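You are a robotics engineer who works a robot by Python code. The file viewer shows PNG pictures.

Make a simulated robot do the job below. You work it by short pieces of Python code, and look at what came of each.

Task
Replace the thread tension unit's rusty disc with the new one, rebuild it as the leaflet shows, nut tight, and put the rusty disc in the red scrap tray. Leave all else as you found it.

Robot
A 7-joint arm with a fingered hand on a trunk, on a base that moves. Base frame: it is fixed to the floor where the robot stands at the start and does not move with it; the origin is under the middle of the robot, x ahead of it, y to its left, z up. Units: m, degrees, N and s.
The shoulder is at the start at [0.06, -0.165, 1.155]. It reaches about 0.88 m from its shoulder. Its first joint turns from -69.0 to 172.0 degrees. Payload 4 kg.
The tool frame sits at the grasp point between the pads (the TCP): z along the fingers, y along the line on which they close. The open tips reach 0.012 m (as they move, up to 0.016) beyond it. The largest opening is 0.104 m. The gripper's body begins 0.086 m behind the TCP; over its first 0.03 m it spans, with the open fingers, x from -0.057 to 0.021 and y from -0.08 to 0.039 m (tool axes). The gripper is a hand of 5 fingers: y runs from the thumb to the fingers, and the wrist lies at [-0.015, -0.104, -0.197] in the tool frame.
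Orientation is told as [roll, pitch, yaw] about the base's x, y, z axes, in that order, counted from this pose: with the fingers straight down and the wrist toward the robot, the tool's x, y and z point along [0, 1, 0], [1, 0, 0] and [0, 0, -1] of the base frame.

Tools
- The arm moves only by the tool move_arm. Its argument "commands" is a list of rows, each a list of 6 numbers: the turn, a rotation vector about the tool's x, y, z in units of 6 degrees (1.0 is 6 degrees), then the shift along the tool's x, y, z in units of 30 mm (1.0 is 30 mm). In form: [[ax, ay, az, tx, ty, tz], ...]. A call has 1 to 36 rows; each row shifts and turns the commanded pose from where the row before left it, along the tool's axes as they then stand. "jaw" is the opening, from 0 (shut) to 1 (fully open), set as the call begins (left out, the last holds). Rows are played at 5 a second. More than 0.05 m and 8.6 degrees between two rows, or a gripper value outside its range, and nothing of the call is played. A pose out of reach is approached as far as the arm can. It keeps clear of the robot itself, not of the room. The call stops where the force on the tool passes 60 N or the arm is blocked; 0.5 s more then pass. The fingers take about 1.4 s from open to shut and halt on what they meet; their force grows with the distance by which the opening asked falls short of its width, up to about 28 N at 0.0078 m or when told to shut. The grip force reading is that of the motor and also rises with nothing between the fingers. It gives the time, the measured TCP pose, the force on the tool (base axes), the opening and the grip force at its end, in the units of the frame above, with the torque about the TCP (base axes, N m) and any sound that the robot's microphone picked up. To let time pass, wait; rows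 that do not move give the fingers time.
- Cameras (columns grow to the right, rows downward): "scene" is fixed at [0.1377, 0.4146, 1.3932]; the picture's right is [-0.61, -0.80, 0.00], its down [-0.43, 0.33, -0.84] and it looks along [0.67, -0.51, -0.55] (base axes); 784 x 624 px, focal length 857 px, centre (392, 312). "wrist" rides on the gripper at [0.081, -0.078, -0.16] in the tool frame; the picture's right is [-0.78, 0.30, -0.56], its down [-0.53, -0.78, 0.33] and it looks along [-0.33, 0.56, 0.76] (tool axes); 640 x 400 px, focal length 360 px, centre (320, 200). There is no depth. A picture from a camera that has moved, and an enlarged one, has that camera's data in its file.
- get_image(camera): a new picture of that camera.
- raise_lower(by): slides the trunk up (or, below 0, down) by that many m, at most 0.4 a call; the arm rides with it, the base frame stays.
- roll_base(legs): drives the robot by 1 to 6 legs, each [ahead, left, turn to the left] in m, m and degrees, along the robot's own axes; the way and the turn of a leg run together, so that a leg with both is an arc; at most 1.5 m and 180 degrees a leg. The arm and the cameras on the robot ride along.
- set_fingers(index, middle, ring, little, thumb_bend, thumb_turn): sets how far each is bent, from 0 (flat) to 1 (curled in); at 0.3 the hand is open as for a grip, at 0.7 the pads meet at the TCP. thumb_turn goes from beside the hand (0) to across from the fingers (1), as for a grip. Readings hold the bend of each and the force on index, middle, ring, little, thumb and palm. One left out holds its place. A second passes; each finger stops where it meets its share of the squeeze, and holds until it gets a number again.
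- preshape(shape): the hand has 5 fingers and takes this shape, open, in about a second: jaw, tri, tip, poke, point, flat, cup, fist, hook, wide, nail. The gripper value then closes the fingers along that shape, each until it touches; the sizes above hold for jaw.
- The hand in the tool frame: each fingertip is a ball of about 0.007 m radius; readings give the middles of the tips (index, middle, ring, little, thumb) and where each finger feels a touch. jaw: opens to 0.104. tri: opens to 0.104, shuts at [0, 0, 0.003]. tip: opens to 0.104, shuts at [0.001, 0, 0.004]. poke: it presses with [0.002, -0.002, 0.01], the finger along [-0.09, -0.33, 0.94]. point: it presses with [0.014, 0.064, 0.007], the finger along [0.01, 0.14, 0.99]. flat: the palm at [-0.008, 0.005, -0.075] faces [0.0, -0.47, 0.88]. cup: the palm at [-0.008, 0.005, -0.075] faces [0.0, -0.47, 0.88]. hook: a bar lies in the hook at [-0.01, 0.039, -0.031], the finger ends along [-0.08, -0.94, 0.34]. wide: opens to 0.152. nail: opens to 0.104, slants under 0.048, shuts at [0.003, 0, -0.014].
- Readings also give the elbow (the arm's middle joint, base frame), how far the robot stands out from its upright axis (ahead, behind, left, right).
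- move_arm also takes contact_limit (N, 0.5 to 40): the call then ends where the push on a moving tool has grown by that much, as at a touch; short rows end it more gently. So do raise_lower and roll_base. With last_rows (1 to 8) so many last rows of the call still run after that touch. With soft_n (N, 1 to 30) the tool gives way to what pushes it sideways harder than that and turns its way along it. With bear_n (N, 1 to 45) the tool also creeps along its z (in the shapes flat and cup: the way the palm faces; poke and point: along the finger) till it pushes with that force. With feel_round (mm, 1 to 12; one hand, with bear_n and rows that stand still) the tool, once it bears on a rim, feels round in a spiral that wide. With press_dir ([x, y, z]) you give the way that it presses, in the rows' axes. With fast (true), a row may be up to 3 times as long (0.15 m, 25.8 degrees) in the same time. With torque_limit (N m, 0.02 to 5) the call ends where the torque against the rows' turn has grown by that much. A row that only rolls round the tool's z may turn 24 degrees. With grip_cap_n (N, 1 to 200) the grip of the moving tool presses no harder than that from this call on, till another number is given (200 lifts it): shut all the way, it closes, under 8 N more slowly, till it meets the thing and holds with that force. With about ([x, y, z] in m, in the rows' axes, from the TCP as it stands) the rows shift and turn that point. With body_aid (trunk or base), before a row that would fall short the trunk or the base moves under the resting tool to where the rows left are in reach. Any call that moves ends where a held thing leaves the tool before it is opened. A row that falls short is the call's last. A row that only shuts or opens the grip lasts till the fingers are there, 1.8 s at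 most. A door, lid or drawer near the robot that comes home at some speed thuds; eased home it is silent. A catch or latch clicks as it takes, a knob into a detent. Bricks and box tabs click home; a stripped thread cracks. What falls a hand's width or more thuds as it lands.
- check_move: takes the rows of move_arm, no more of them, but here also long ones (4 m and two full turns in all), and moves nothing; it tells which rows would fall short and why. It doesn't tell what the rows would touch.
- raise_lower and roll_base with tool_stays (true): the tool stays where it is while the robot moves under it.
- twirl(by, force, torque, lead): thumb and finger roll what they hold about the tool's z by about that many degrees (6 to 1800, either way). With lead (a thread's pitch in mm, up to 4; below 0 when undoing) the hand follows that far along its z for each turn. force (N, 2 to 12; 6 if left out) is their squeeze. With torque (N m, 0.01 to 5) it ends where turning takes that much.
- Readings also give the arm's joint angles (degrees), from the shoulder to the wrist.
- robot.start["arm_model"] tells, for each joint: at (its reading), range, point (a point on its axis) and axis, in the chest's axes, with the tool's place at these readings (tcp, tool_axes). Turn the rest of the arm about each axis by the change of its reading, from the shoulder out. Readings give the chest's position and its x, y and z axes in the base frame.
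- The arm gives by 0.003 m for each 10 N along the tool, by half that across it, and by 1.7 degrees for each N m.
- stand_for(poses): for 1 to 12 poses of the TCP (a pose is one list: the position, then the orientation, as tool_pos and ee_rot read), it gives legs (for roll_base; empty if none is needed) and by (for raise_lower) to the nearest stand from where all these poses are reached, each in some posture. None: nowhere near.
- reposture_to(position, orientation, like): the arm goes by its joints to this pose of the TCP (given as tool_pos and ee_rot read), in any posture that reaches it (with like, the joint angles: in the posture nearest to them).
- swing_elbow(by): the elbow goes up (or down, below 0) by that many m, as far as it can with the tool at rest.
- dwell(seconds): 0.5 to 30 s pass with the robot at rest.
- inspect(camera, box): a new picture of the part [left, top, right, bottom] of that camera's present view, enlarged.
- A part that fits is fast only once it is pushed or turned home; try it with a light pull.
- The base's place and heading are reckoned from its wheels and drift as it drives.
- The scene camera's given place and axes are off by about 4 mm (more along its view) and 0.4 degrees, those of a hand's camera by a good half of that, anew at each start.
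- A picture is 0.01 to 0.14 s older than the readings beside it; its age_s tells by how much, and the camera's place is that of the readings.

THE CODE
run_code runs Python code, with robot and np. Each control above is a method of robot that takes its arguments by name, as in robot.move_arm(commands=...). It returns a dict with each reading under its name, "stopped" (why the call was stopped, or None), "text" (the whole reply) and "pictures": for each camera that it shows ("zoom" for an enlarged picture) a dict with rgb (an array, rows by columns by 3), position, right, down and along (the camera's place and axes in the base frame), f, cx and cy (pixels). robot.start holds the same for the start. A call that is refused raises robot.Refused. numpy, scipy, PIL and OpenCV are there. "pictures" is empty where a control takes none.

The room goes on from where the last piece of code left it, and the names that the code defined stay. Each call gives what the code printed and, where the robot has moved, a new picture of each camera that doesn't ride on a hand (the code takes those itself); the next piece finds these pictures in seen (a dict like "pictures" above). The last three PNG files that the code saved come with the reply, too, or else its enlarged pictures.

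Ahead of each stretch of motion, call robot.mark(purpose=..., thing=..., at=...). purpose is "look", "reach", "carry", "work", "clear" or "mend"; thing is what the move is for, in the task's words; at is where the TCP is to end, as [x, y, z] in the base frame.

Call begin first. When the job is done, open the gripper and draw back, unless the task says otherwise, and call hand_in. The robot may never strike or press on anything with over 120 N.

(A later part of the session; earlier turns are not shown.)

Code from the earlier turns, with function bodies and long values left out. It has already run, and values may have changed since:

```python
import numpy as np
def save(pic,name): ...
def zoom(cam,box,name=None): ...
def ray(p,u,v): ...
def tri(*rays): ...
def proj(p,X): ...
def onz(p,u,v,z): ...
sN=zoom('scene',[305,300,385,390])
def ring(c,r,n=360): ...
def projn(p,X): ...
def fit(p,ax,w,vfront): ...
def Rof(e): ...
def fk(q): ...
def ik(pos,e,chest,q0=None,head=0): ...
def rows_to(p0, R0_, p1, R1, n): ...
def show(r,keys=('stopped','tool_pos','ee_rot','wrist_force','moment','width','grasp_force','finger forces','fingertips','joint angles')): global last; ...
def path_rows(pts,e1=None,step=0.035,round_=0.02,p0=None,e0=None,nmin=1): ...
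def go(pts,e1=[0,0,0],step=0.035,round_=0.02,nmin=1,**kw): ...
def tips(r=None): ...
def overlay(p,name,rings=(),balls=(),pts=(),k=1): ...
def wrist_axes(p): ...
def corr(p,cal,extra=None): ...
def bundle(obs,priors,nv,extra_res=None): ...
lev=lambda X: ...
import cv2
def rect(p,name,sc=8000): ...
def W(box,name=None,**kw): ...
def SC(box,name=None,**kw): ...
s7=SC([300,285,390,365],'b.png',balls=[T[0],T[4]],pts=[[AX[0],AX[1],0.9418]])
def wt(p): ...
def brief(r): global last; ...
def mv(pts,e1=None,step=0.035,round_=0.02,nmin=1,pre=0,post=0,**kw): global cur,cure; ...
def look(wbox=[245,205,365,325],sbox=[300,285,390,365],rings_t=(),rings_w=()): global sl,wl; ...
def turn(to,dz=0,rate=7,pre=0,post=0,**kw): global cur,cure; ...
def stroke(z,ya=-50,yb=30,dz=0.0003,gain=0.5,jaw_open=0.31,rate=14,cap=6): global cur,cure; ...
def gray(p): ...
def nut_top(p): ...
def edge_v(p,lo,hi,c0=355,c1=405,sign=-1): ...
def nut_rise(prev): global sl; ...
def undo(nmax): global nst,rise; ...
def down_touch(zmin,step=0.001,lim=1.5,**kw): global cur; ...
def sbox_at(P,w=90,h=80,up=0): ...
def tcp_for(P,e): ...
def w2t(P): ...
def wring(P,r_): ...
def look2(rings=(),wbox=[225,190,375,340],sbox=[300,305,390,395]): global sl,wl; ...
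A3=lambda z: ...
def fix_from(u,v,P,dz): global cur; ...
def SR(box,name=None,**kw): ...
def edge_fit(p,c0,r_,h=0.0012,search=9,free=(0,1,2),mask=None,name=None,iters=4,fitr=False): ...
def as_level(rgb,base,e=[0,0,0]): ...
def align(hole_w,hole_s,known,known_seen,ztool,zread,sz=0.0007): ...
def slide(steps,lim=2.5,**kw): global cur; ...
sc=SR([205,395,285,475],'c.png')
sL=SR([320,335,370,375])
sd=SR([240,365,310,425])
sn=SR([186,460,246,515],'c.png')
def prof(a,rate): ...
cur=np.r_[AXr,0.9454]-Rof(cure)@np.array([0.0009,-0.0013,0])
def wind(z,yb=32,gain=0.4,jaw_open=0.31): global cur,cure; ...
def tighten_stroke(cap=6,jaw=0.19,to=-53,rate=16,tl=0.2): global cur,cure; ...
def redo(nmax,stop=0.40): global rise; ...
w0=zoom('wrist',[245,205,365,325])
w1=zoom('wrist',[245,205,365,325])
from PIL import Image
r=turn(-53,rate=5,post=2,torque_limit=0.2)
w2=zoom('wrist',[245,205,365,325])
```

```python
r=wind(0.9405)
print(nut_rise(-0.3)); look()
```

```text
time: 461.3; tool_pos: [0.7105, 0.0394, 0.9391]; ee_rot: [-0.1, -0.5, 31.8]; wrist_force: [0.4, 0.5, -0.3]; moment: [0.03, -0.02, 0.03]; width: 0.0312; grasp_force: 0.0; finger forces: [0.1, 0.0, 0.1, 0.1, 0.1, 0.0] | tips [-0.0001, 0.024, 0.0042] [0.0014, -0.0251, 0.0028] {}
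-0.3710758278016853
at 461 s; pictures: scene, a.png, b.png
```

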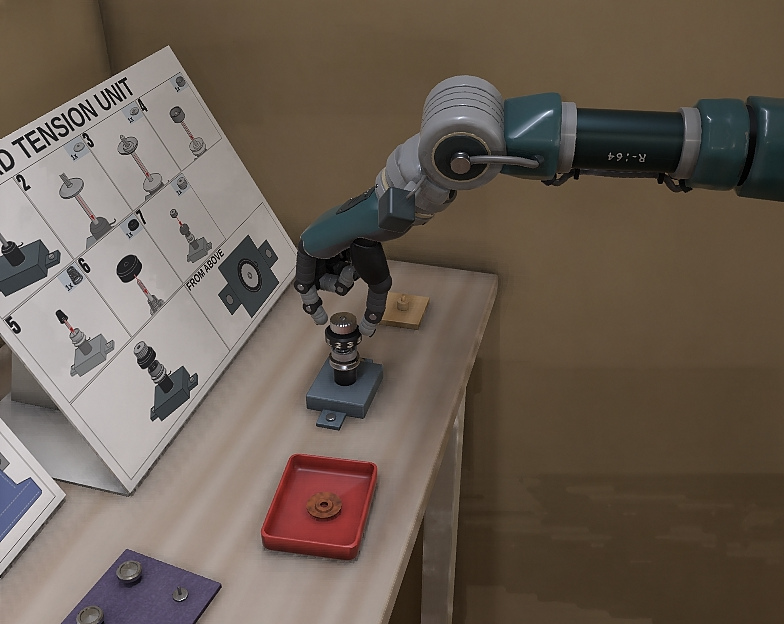

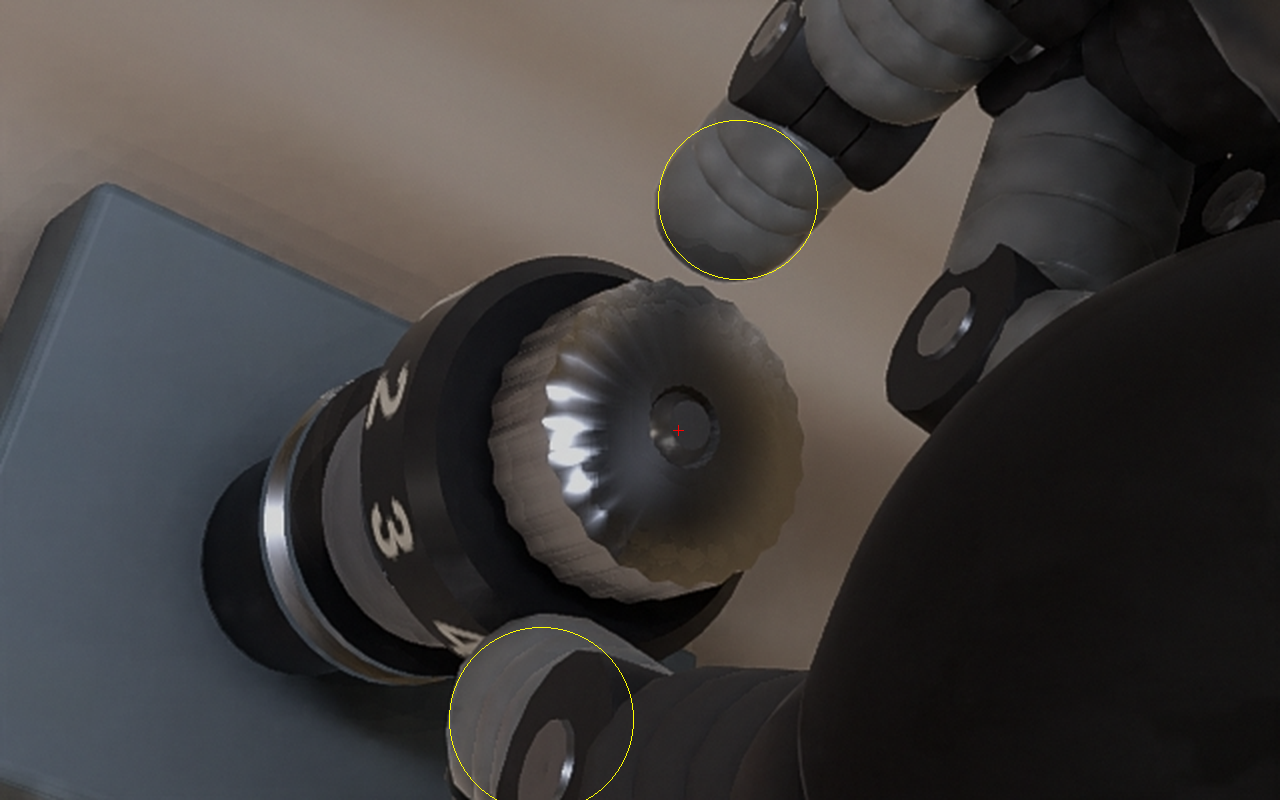

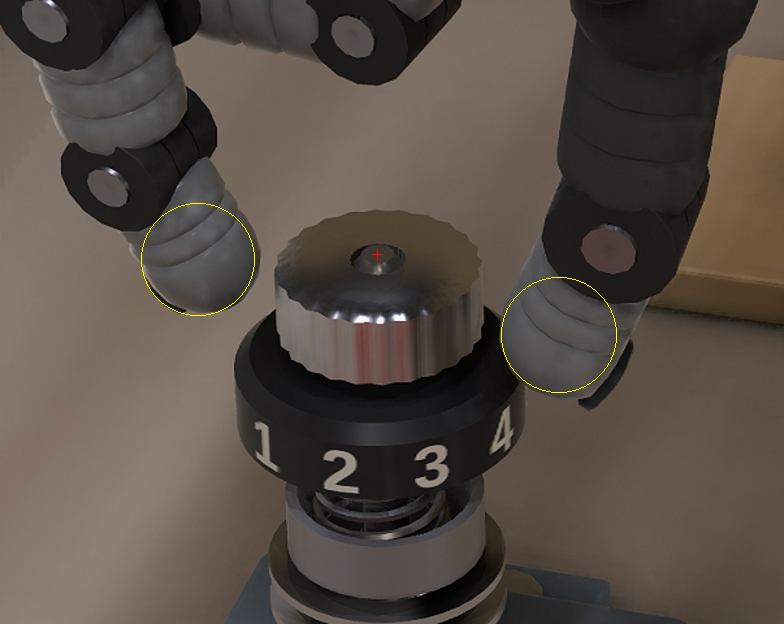

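```python
def box_of(p):
    k=p['f']/857.0
    l=392-p['cx']/k; t=312-p['cy']/k
    return [l,t,l+784/k,t+624/k]
for n in ('sU','sN','s7','s9','sA'):
    print(n,np.round(box_of(globals()[n]),1))
b=box_of(sN)
pn=zoom('scene',[int(round(x)) for x in b]); print(pn['f'],pn['cx'],pn['cy'])
Image.fromarray(np.hstack([sN['rgb'],pn['rgb']])).save('c.png')
b=box_of(s7)
pn7=SC([300,285,390,365])
Image.fromarray(np.hstack([s7['rgb'],pn7['rgb']])).save('d.png')
```

```text
sU [255.8 290.  444.2 440. ]
sN [288.5 300.  401.5 390. ]
s7 [294.8 285.  395.3 365. ]
s9 [294.8 285.  395.3 365. ]
sA [294.8 285.  395.3 365. ]
5895.2 715.2 85.1
at 461 s; pictures: c.png, d.png
```

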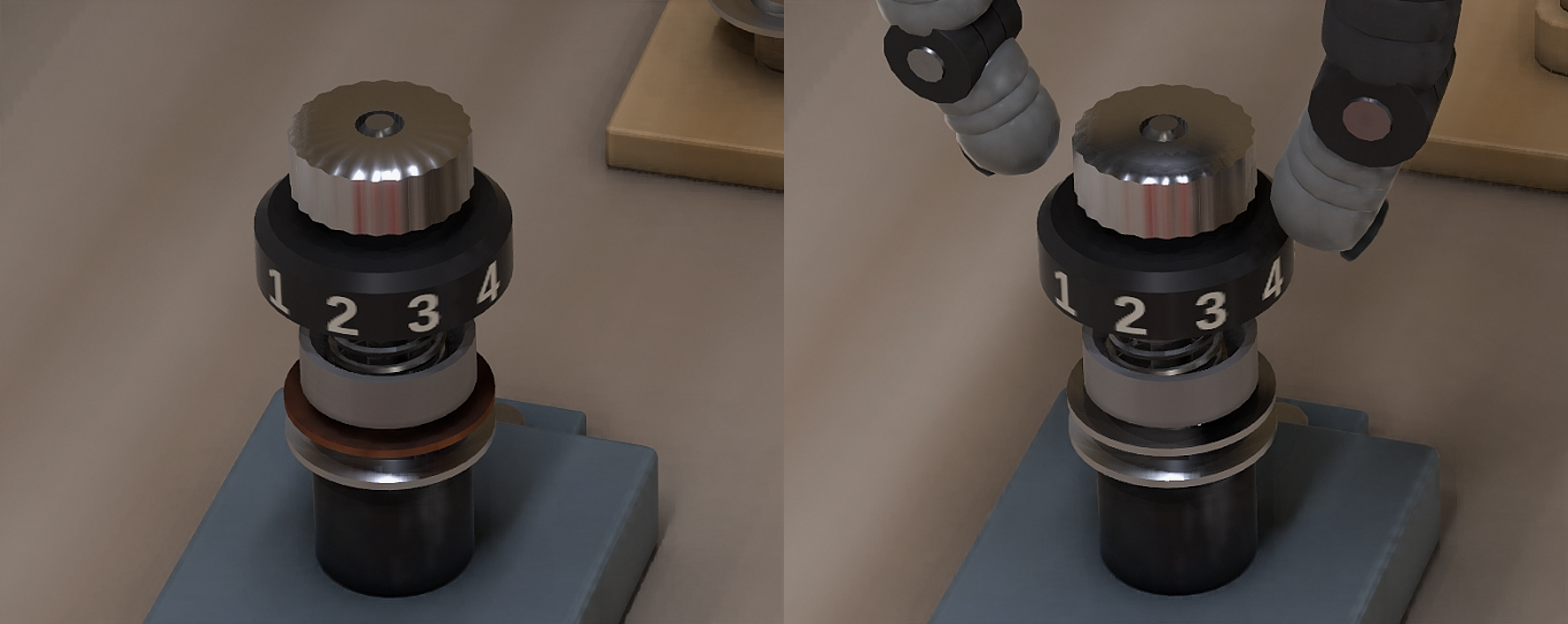

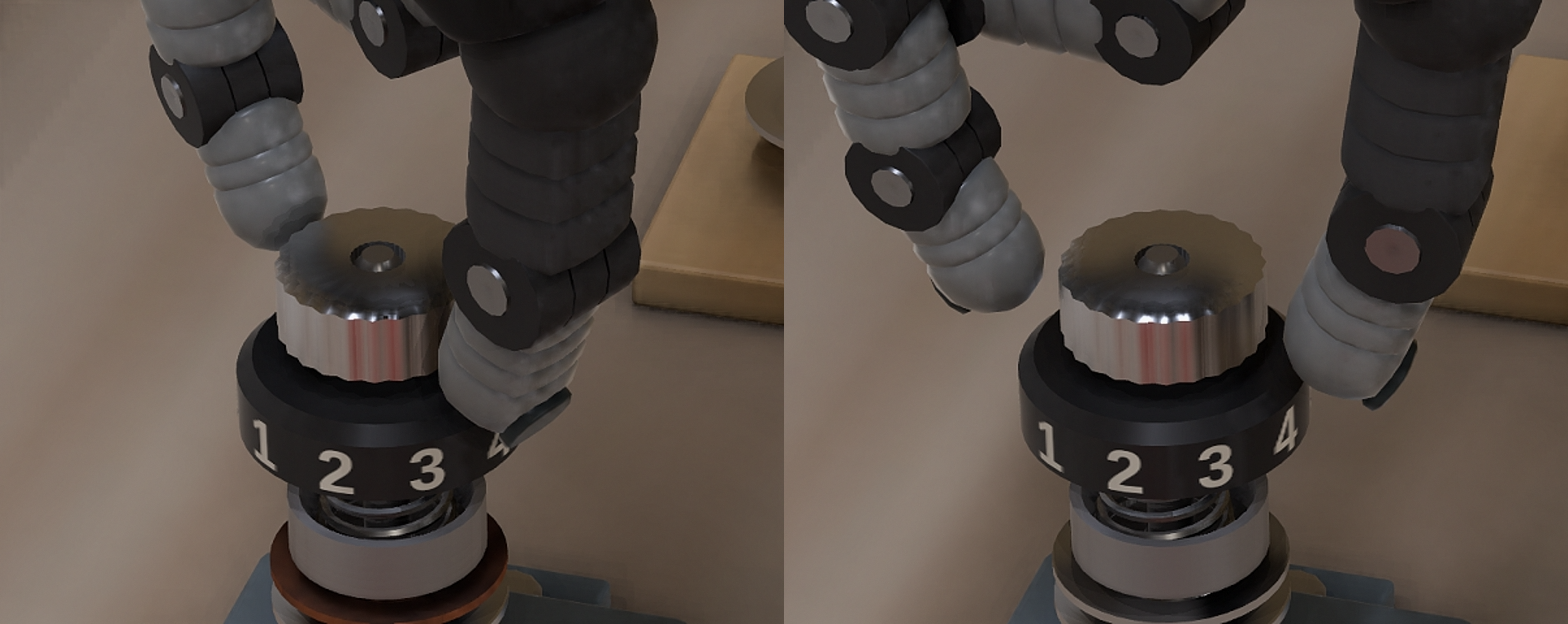

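```python
r=robot.move_arm(commands=[[0.,0.,0.,0.,0.,-0.025]],jaw=0.0,grip_cap_n=20); brief(r); cur=cur+[0,0,0.00075]
w0=zoom('wrist',[245,205,365,325])
r=turn(-53,rate=7,post=2,torque_limit=0.15)
w1=zoom('wrist',[245,205,365,325])
Image.fromarray(np.vstack([w0['rgb'],w1['rgb']])).save('c.png')
```

```text
time: 462.6; tool_pos: [0.7109, 0.0396, 0.9391]; ee_rot: [0.0, -0.3, 31.5]; wrist_force: [0.8, 0.7, 0.6]; moment: [0.03, -0.03, 0.01]; width: 0.0182; grasp_force: 19.9; finger forces: [19.2, 0.1, 0.0, 0.1, 18.7, 0.0] | tips [-0.0008, 0.0156, 0.0039] [0.0002, -0.0164, 0.0027] {'touch': [[-0.0005, 0.0111, 0.0044], None, None, None, [0.0015, -0.0119, 0.003]]}
time: 466.4; tool_pos: [0.709, 0.0396, 0.9389]; ee_rot: [0.1, 0.1, -53.5]; wrist_force: [-3.0, -0.6, -0.4]; mean force: [-2.91, -1.0, -0.25]; moment: [-0.02, -0.03, 0.02]; width: 0.0174; grasp_force: 20.4; finger forces: [18.2, 0.0, 0.1, 0.1, 19.8, 0.1] | tips [-0.0008, 0.0156, 0.0039] [0.0002, -0.0164, 0.0027] {'touch': [[0.0004, 0.012, 0.0035], None, None, None, [0.0001, -0.0118, 0.0027]]}
at 466 s; pictures: scene, c.png
```

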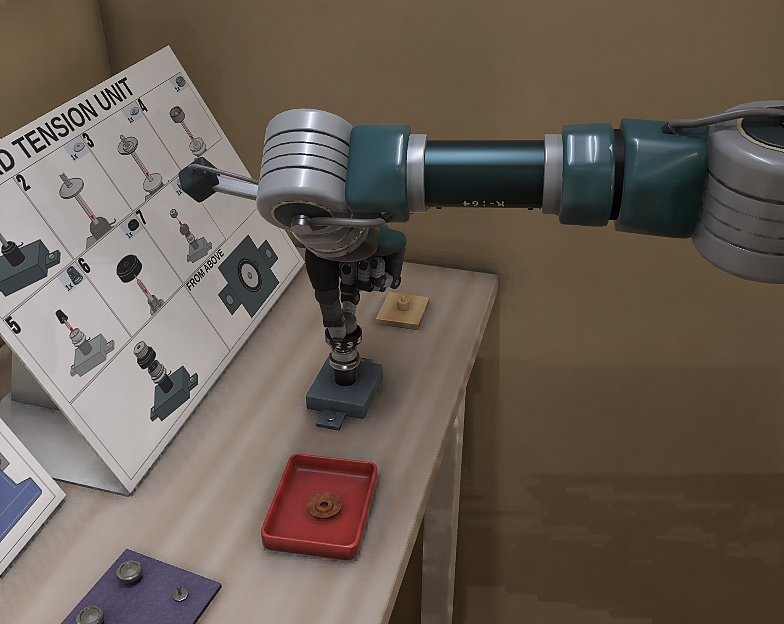

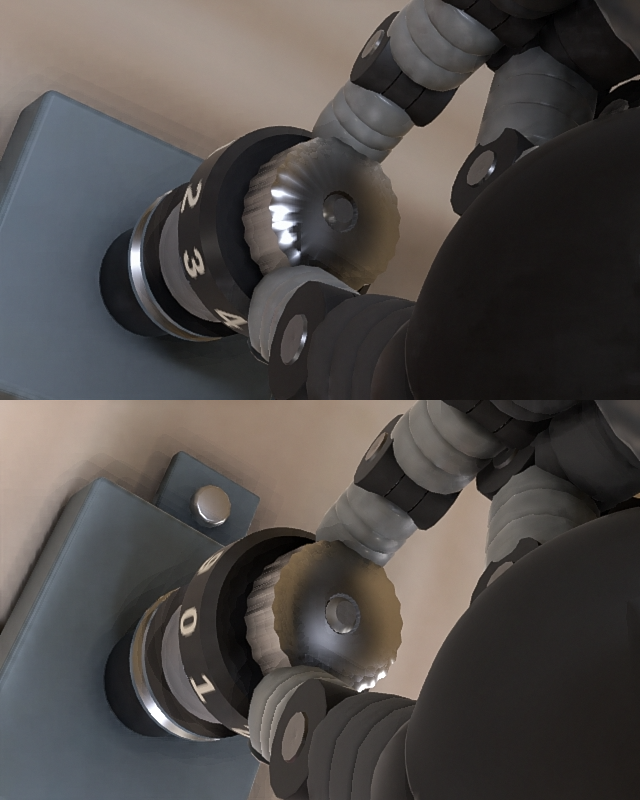

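```python
r=wind(0.9408)
print(nut_rise(-0.6)); 
pn8=SC([300,285,390,365])
Image.fromarray(np.hstack([pn7['rgb'],pn8['rgb']])).save('d.png')
def vshift(a,b,box):
    l,t,r_,b_=box
    A=gray(a)[t:b_,l:r_].astype(np.float32); B=gray(b)[t:b_,l:r_].astype(np.float32)
    win=cv2.createHanningWindow(A.shape[::-1],cv2.CV_32F)
    W=np.eye(2,3,dtype=np.float32)
    cc,W=cv2.findTransformECC(A,B,W,cv2.MOTION_TRANSLATION,(3,100,1e-6),None,3)
    return W[:,2].round(2),round(cc,3)
print('dial',vshift(pn7,pn8,[305,435,465,500]),'cup',vshift(pn7,pn8,[300,530,470,615]))
print('dial vs orig',vshift(s7,pn8,[305,435,465,500]))
```

```text
time: 469.3; tool_pos: [0.7092, 0.0398, 0.9417]; ee_rot: [-0.3, 0.0, 31.6]; wrist_force: [-0.7, -0.1, 0.2]; moment: [-0.03, -0.01, 0.03]; width: 0.0308; grasp_force: 0.0; finger forces: [0.1, 0.0, 0.0, 0.0, 0.0, 0.0] | tips [-0.0001, 0.024, 0.0045] [0.0001, -0.0253, 0.0023] {}
-0.6370816529695327
dial (array([-0.,  0.], dtype=float32), 1.0) cup (array([-0.01,  0.  ], dtype=float32), 1.0)
dial vs orig (array([ 4.38, -1.54], dtype=float32), 0.921)
at 469 s; pictures: scene, d.png
```

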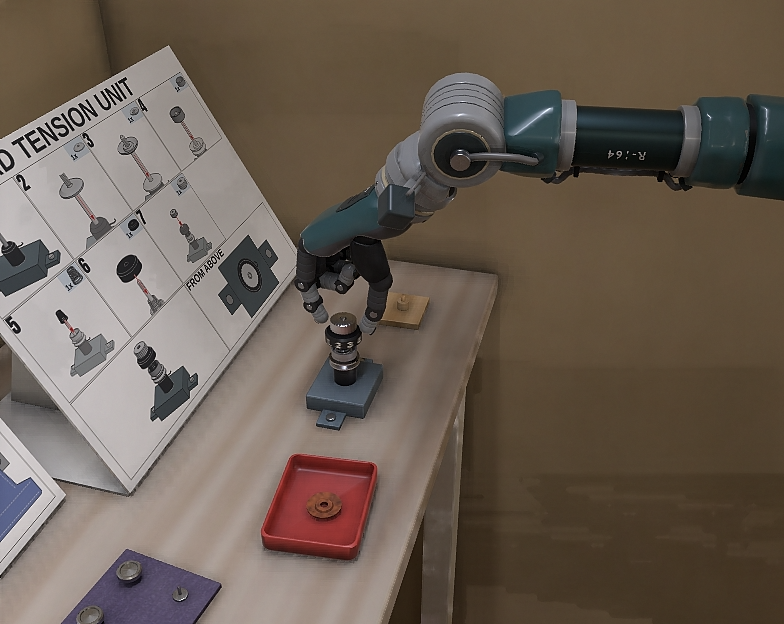

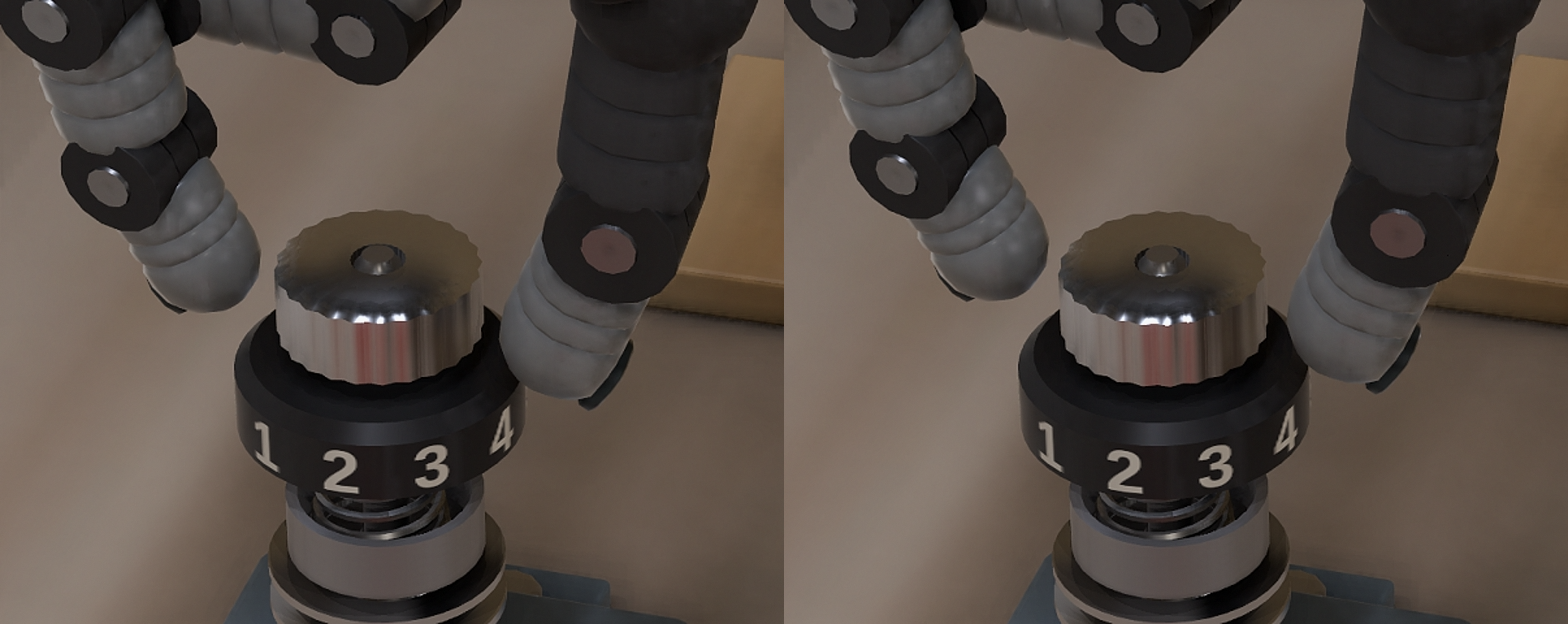

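```python
p=SR([322,308,366,352])
Image.fromarray(np.clip((p['rgb']/255.)**0.55*255,0,255).astype(np.uint8)).resize((1568,1248),Image.LANCZOS).save('c.png')
pw=zoom('wrist',[255,225,345,315])
Image.fromarray(np.clip((pw['rgb']/255.)**0.55*255,0,255).astype(np.uint8)).resize((1280,800),Image.LANCZOS).save('d.png')
print(p['f'],p['cx'],p['cy'])
```

```text
12156.8 1072.7 56.7
at 469 s; pictures: c.png, d.png
```

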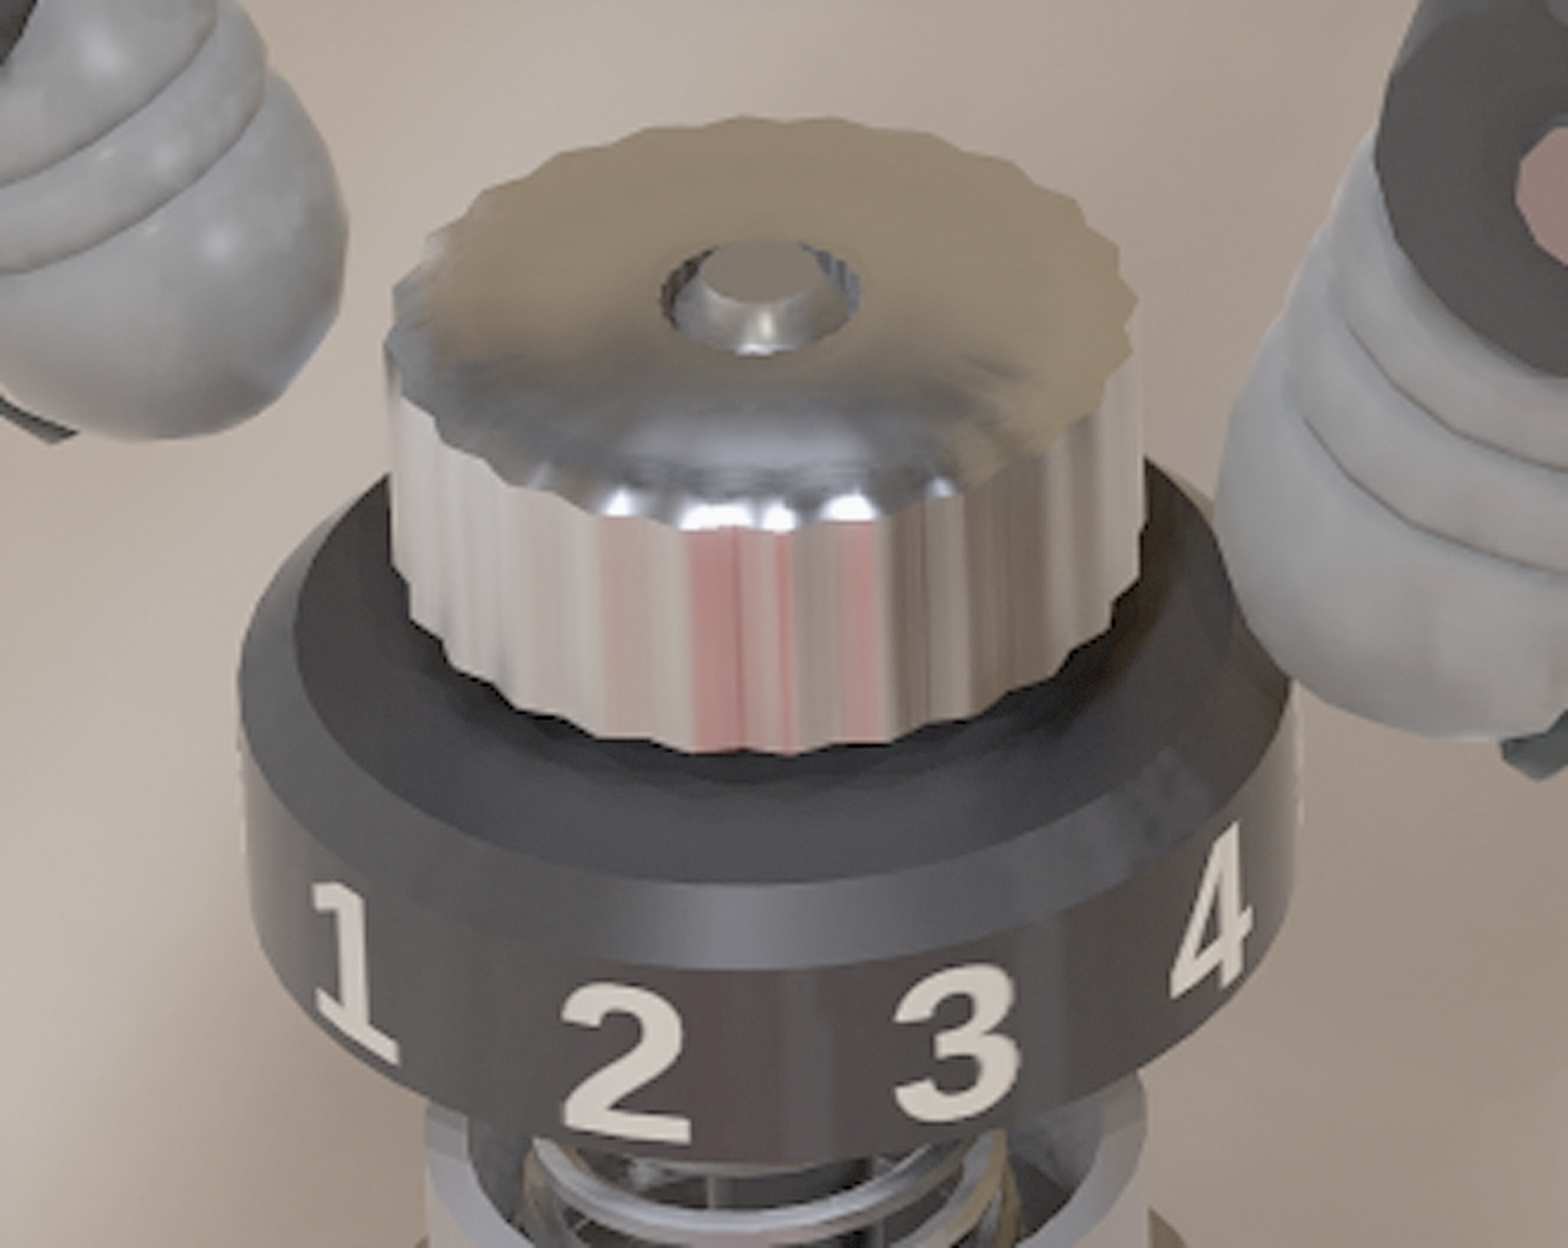

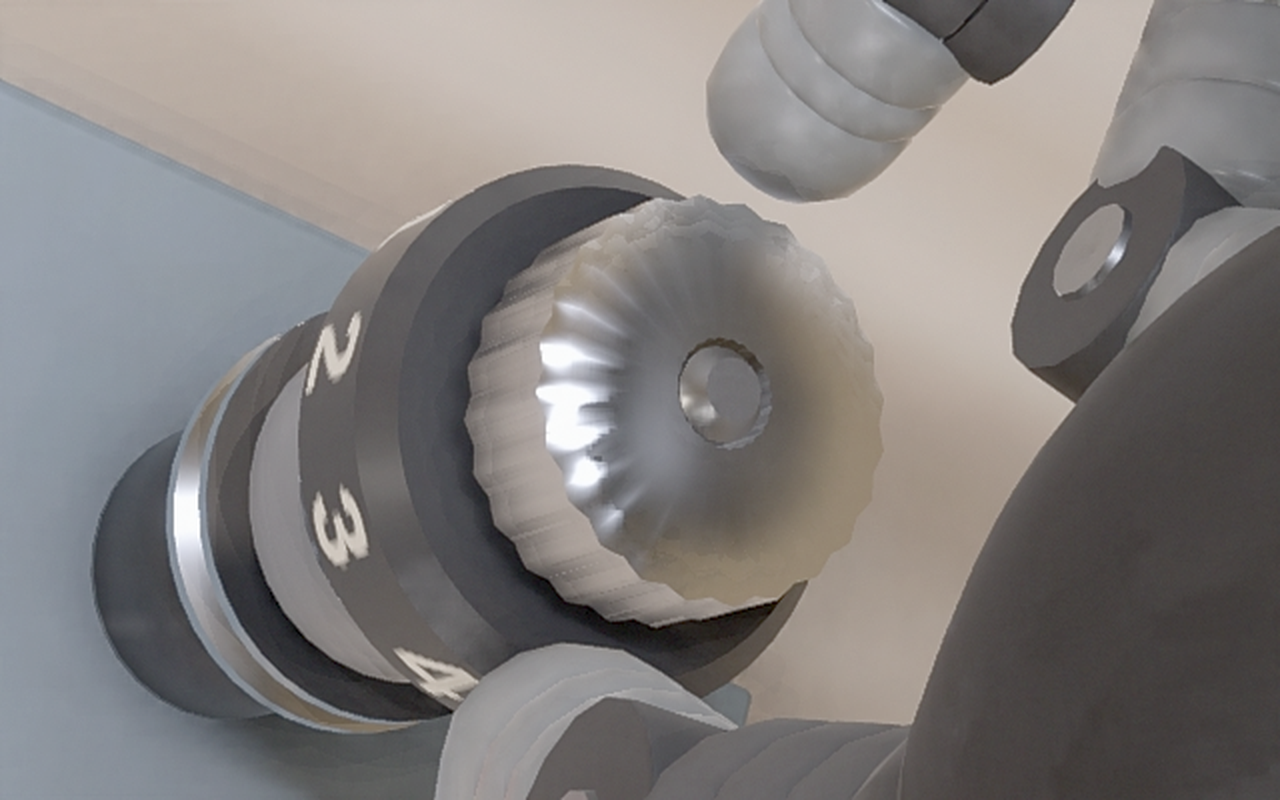

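```python
g=lambda p:np.clip((p['rgb']/255.)**0.6*255,0,255).astype(np.uint8)
Image.fromarray(np.vstack([np.hstack([g(sn),g(sd)]),np.hstack([g(sL),g(sc)])])).save('c.png')
a=zoom('scene',[130,170,230,280]); b=zoom('scene',[115,325,215,430])
Image.fromarray(np.hstack([a['rgb'],b['rgb']])).save('d.png')
```

```text
at 469 s; pictures: c.png, d.png
```

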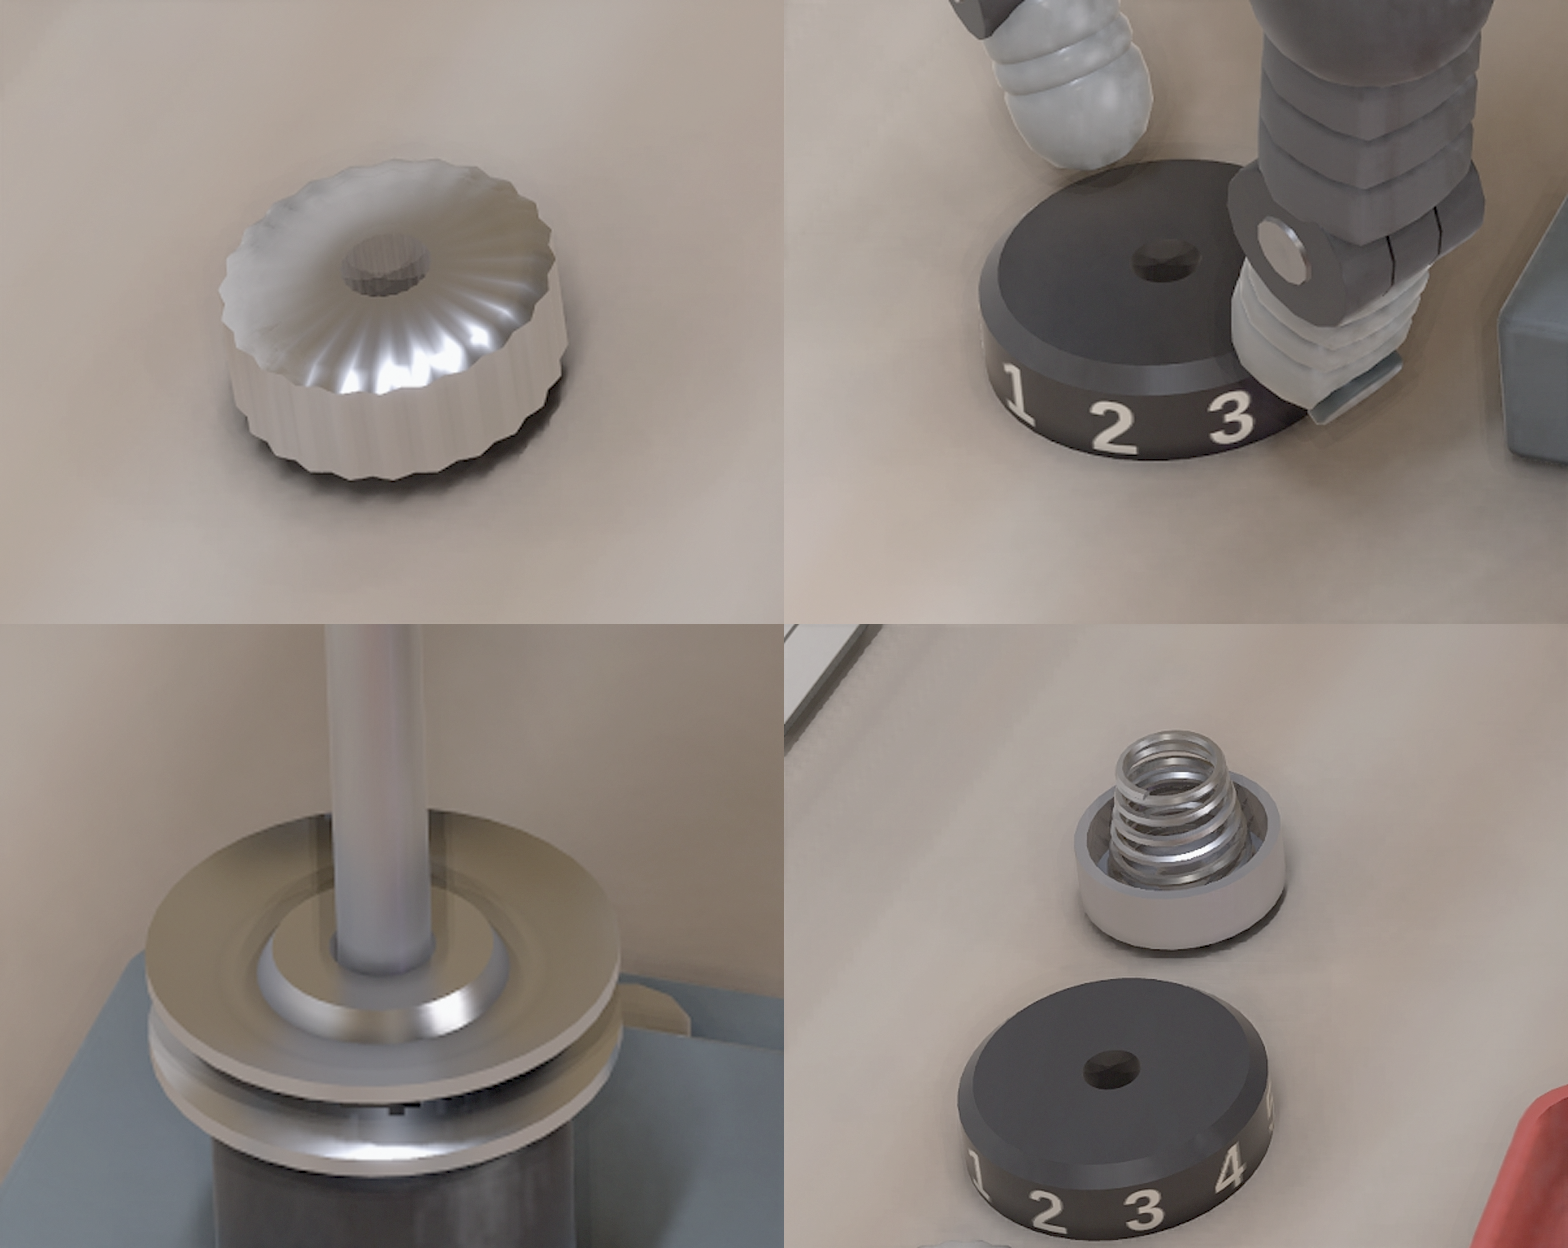

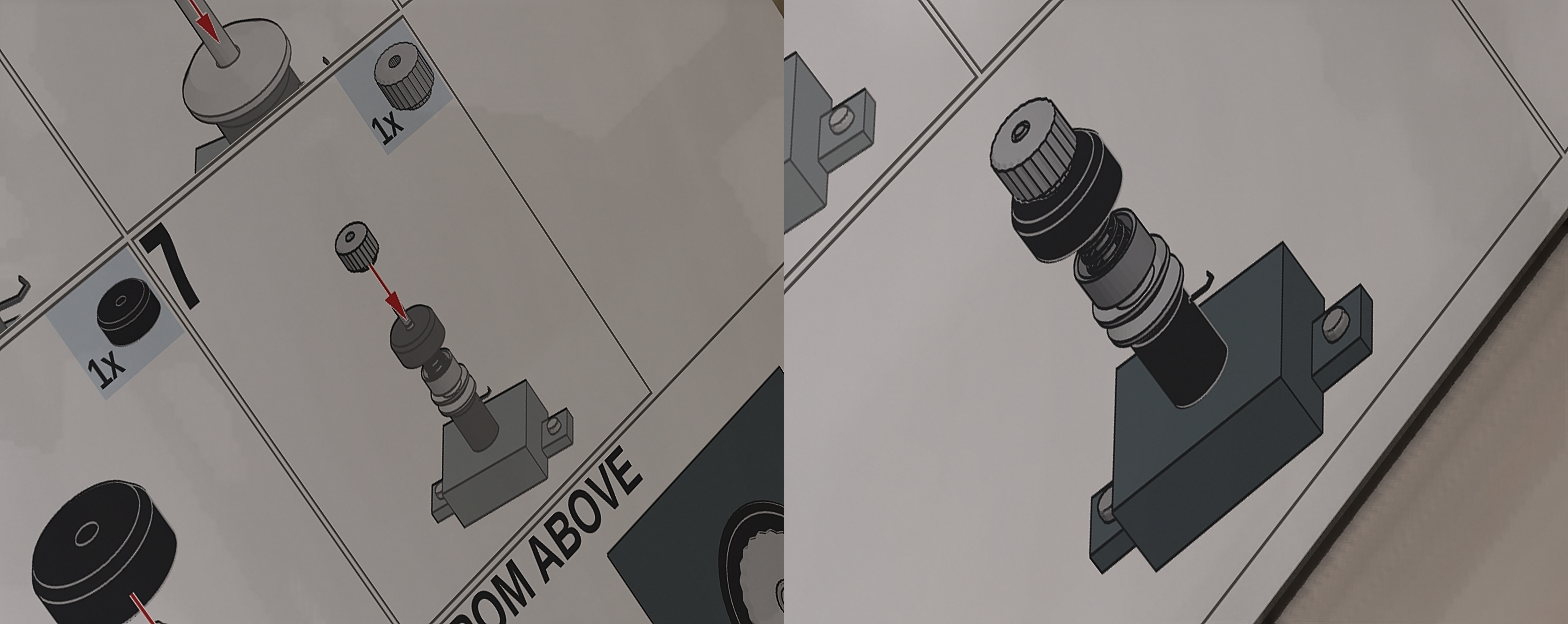

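```python
def firm_stroke(tl=0.12,rate=8):
    global w0,w1
    r=robot.move_arm(commands=[[0.]*6],jaw=0.0,grip_cap_n=20); brief(r)
    w0=zoom('wrist',[245,205,365,325])
    r=turn(-53,rate=rate,post=2,torque_limit=tl)
    w1=zoom('wrist',[245,205,365,325])
    Image.fromarray(np.vstack([w0['rgb'],w1['rgb']])).save('c.png')
    return r
def windup(r):
    f=np.array(r['fingertips']); d=f[0]-f[4]; return np.degrees(np.arctan2(d[0],d[1]))
r=firm_stroke(); print('windup',windup(r))
if r['stopped'] is None and abs(r['moment'][2])<0.055 and abs(windup(r))<7:
    r=wind(0.9405); print('rise',nut_rise(-0.85))
    pn9=SC([300,285,390,365]); print('dial',vshift(pn8,pn9,[305,435,465,500]))
    Image.fromarray(np.hstack([pn8['rgb'],pn9['rgb']])).save('d.png')
```

```text
time: 470.6; tool_pos: [0.7097, 0.0407, 0.9409]; ee_rot: [-0.1, -0.1, 31.5]; wrist_force: [1.4, 1.4, -0.7]; mean force: [0.68, 0.33, -0.17]; moment: [0.04, -0.01, 0.03]; width: 0.0174; grasp_force: 19.2; finger forces: [19.7, 0.0, 0.1, 0.0, 17.7, 0.0] | tips [-0.0001, 0.0157, 0.0045] [0.0, -0.0171, 0.003] {'touch': [[-0.0001, 0.0119, 0.0043], None, None, None, [0.0009, -0.0127, 0.0034]]}
time: 474.0; tool_pos: [0.7092, 0.0402, 0.941]; ee_rot: [0.2, 0.2, -53.2]; wrist_force: [0.4, -0.6, -0.4]; mean force: [0.41, -1.64, 0.06]; moment: [-0.04, -0.04, 0.02]; width: 0.0169; grasp_force: 20.0; finger forces: [19.2, 0.0, 0.1, 0.0, 18.2, 0.0] | tips [-0.0001, 0.0157, 0.0045] [0.0, -0.0171, 0.003] {'touch': [[0.0001, 0.0113, 0.0041], None, None, None, [0.0013, -0.0125, 0.0023]]}
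windup -0.17468171338858507
time: 476.9; tool_pos: [0.7093, 0.0396, 0.9418]; ee_rot: [-0.1, -0.4, 31.7]; wrist_force: [-0.7, -0.5, 0.6]; moment: [0.01, -0.03, -0.02]; width: 0.0343; grasp_force: 0.1; finger forces: [0.0, 0.0, 0.0, 0.1, 0.1, 0.0] | tips [-0.0001, 0.0241, 0.0047] [0.0007, -0.0238, 0.0031] {}
rise -0.8846754242060083
dial (array([0.01, 0.01], dtype=float32), 1.0)
at 477 s; pictures: scene, c.png, d.png
```

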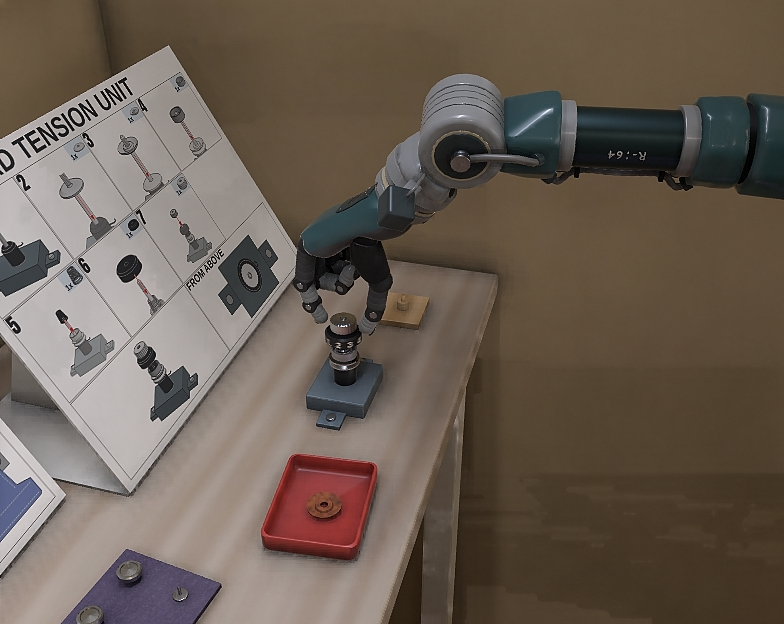

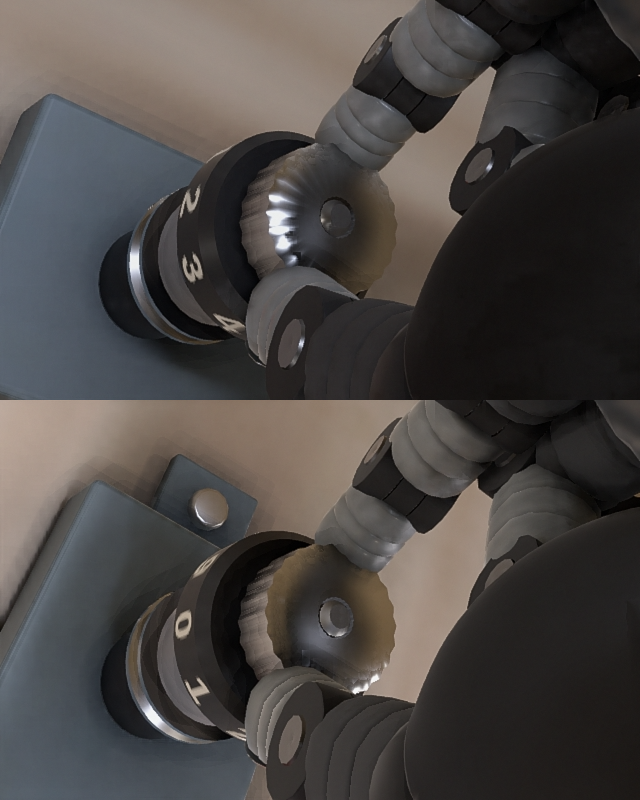

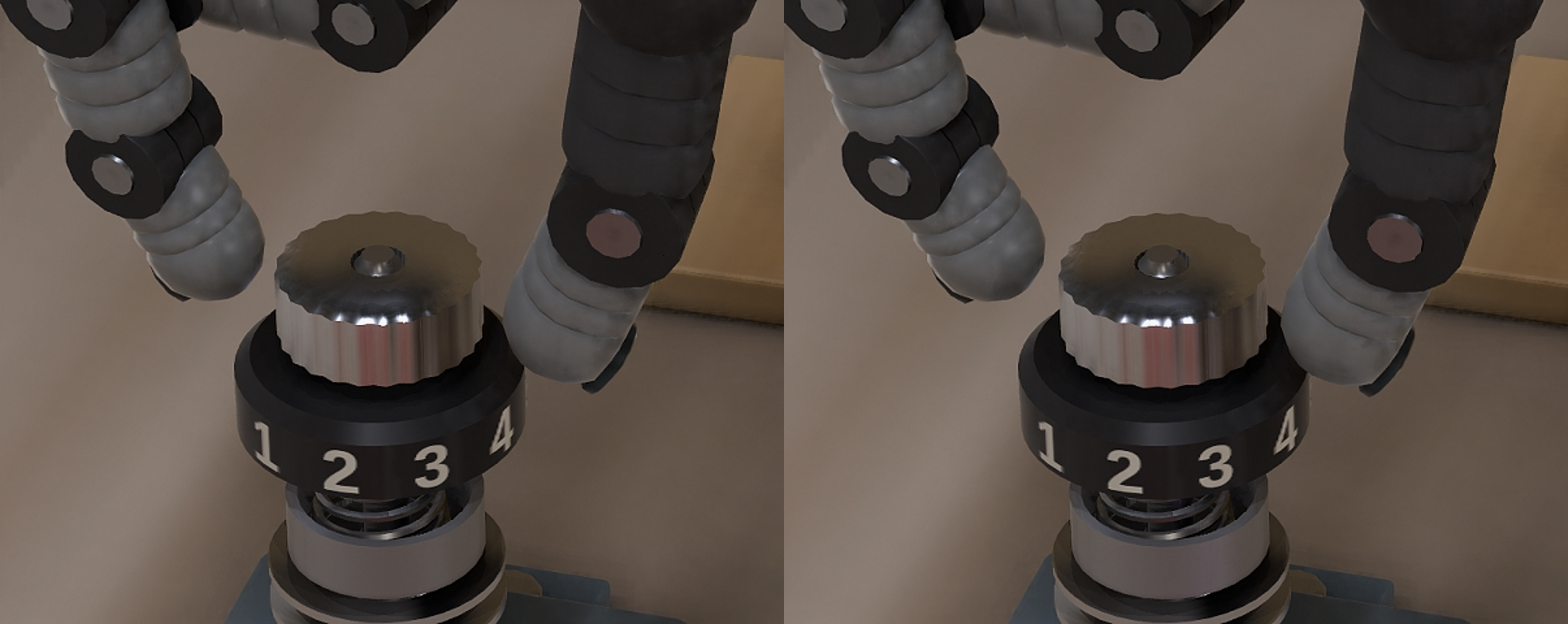

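```python
rise=-0.88; pprev=pn9
for i in range(3):
    r=firm_stroke(tl=0.12,rate=10); print('windup',windup(r))
    if not(r['stopped'] is None and abs(r['moment'][2])<0.055 and abs(windup(r))<7): print('RESISTANCE'); break
    r=wind(0.9412+rise*0.001); nr=nut_rise(rise-0.2); print('rise',nr)
    pn=SC([300,285,390,365]); ds=vshift(pprev,pn,[305,435,465,500]); print('dial',ds)
    Image.fromarray(np.hstack([pprev['rgb'],pn['rgb']])).save('d.png'); pprev=pn
    dr=rise-nr; rise=nr
    if dr<0.17 or np.abs(ds[0]).max()>0.5: print('CHANGE'); break
```

```text
time: 478.0; tool_pos: [0.7094, 0.0398, 0.9415]; ee_rot: [0.0, -0.2, 31.5]; wrist_force: [0.6, 0.1, 0.0]; mean force: [0.09, 0.07, 0.05]; moment: [0.02, -0.03, 0.05]; width: 0.0206; grasp_force: 19.8; finger forces: [12.5, 0.1, 0.0, 0.1, 11.9, 0.0] | tips [0.0003, 0.0166, 0.0029] [-0.0006, -0.0168, 0.003] {'touch': [[-0.0007, 0.0132, 0.0035], None, None, None, [0.0009, -0.0122, 0.0028]]}
time: 480.8; tool_pos: [0.7092, 0.0398, 0.9415]; ee_rot: [0.2, 0.2, -53.1]; wrist_force: [-0.6, 1.1, 0.6]; mean force: [-0.08, 1.19, 0.17]; moment: [-0.01, 0.0, 0.08]; width: 0.018; grasp_force: 19.8; finger forces: [18.1, 0.1, 0.0, 0.0, 19.5, 0.0] | tips [0.0015, 0.0162, 0.0032] [-0.0007, -0.0167, 0.0032] {'touch': [[-0.0004, 0.0115, 0.0037], None, None, None, [0.0012, -0.0117, 0.003]]}
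windup 3.8256333936479954
RESISTANCE
at 481 s; pictures: scene, c.png
```

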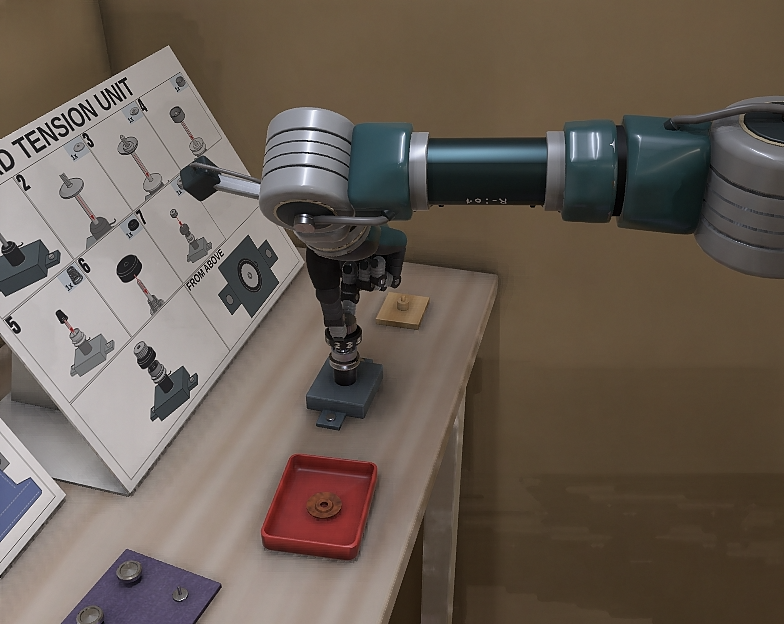

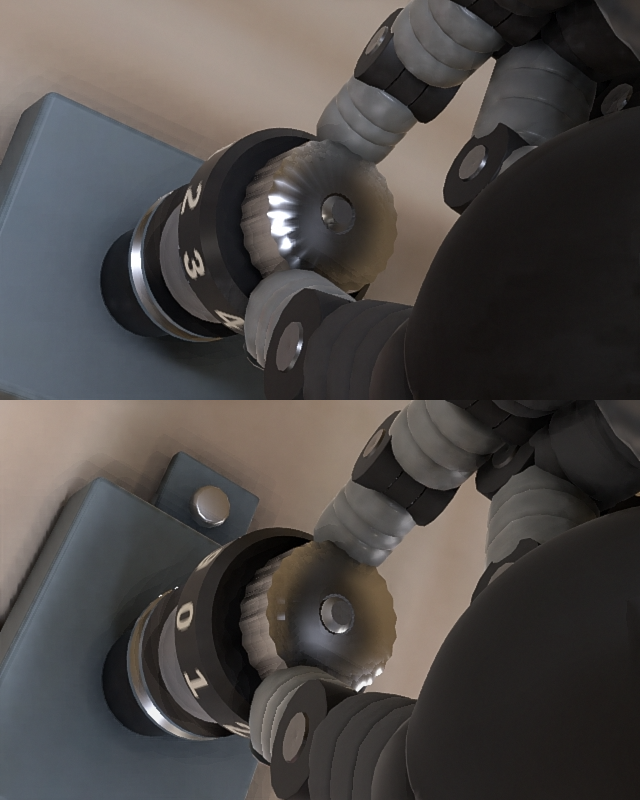

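```python
r=robot.dwell(seconds=0.5); brief(r)
r=wind(0.9403); nr=nut_rise(rise-0.2); print('rise',nr)
pn=SC([300,285,390,365]); ds=vshift(pprev,pn,[305,435,465,500]); print('dial',ds,'cup',vshift(pprev,pn,[300,530,470,615]))
Image.fromarray(np.hstack([pprev['rgb'],pn['rgb']])).save('d.png'); pprev=pn; rise=nr
```

```text
time: 481.3; tool_pos: [0.7093, 0.0399, 0.9416]; ee_rot: [0.2, 0.1, -53.1]; wrist_force: [-1.2, 1.5, -0.1]; mean force: [-0.49, 1.64, 0.09]; moment: [-0.02, -0.04, 0.04]; width: 0.018; grasp_force: 20.3; finger forces: [17.9, 0.0, 0.0, 0.0, 19.2, 0.0] | tips [0.0015, 0.0162, 0.0032] [-0.0007, -0.0167, 0.0032] {'touch': [[-0.0004, 0.0121, 0.0049], None, None, None, [0.0004, -0.012, 0.0023]]}
time: 484.3; tool_pos: [0.7088, 0.0392, 0.9413]; ee_rot: [-0.1, -0.4, 31.4]; wrist_force: [-0.8, -0.2, -0.6]; moment: [0.0, 0.03, 0.0]; width: 0.0312; grasp_force: 0.1; finger forces: [0.0, 0.1, 0.0, 0.0, 0.0, 0.0] | tips [-0.0001, 0.023, 0.0041] [0.0003, -0.0247, 0.0033] {}
rise -1.1049450690394007
dial (array([-7.9 ,  1.08], dtype=float32), 0.894) cup (array([-0.29, -0.22], dtype=float32), 0.994)
at 484 s; pictures: scene, d.png
```

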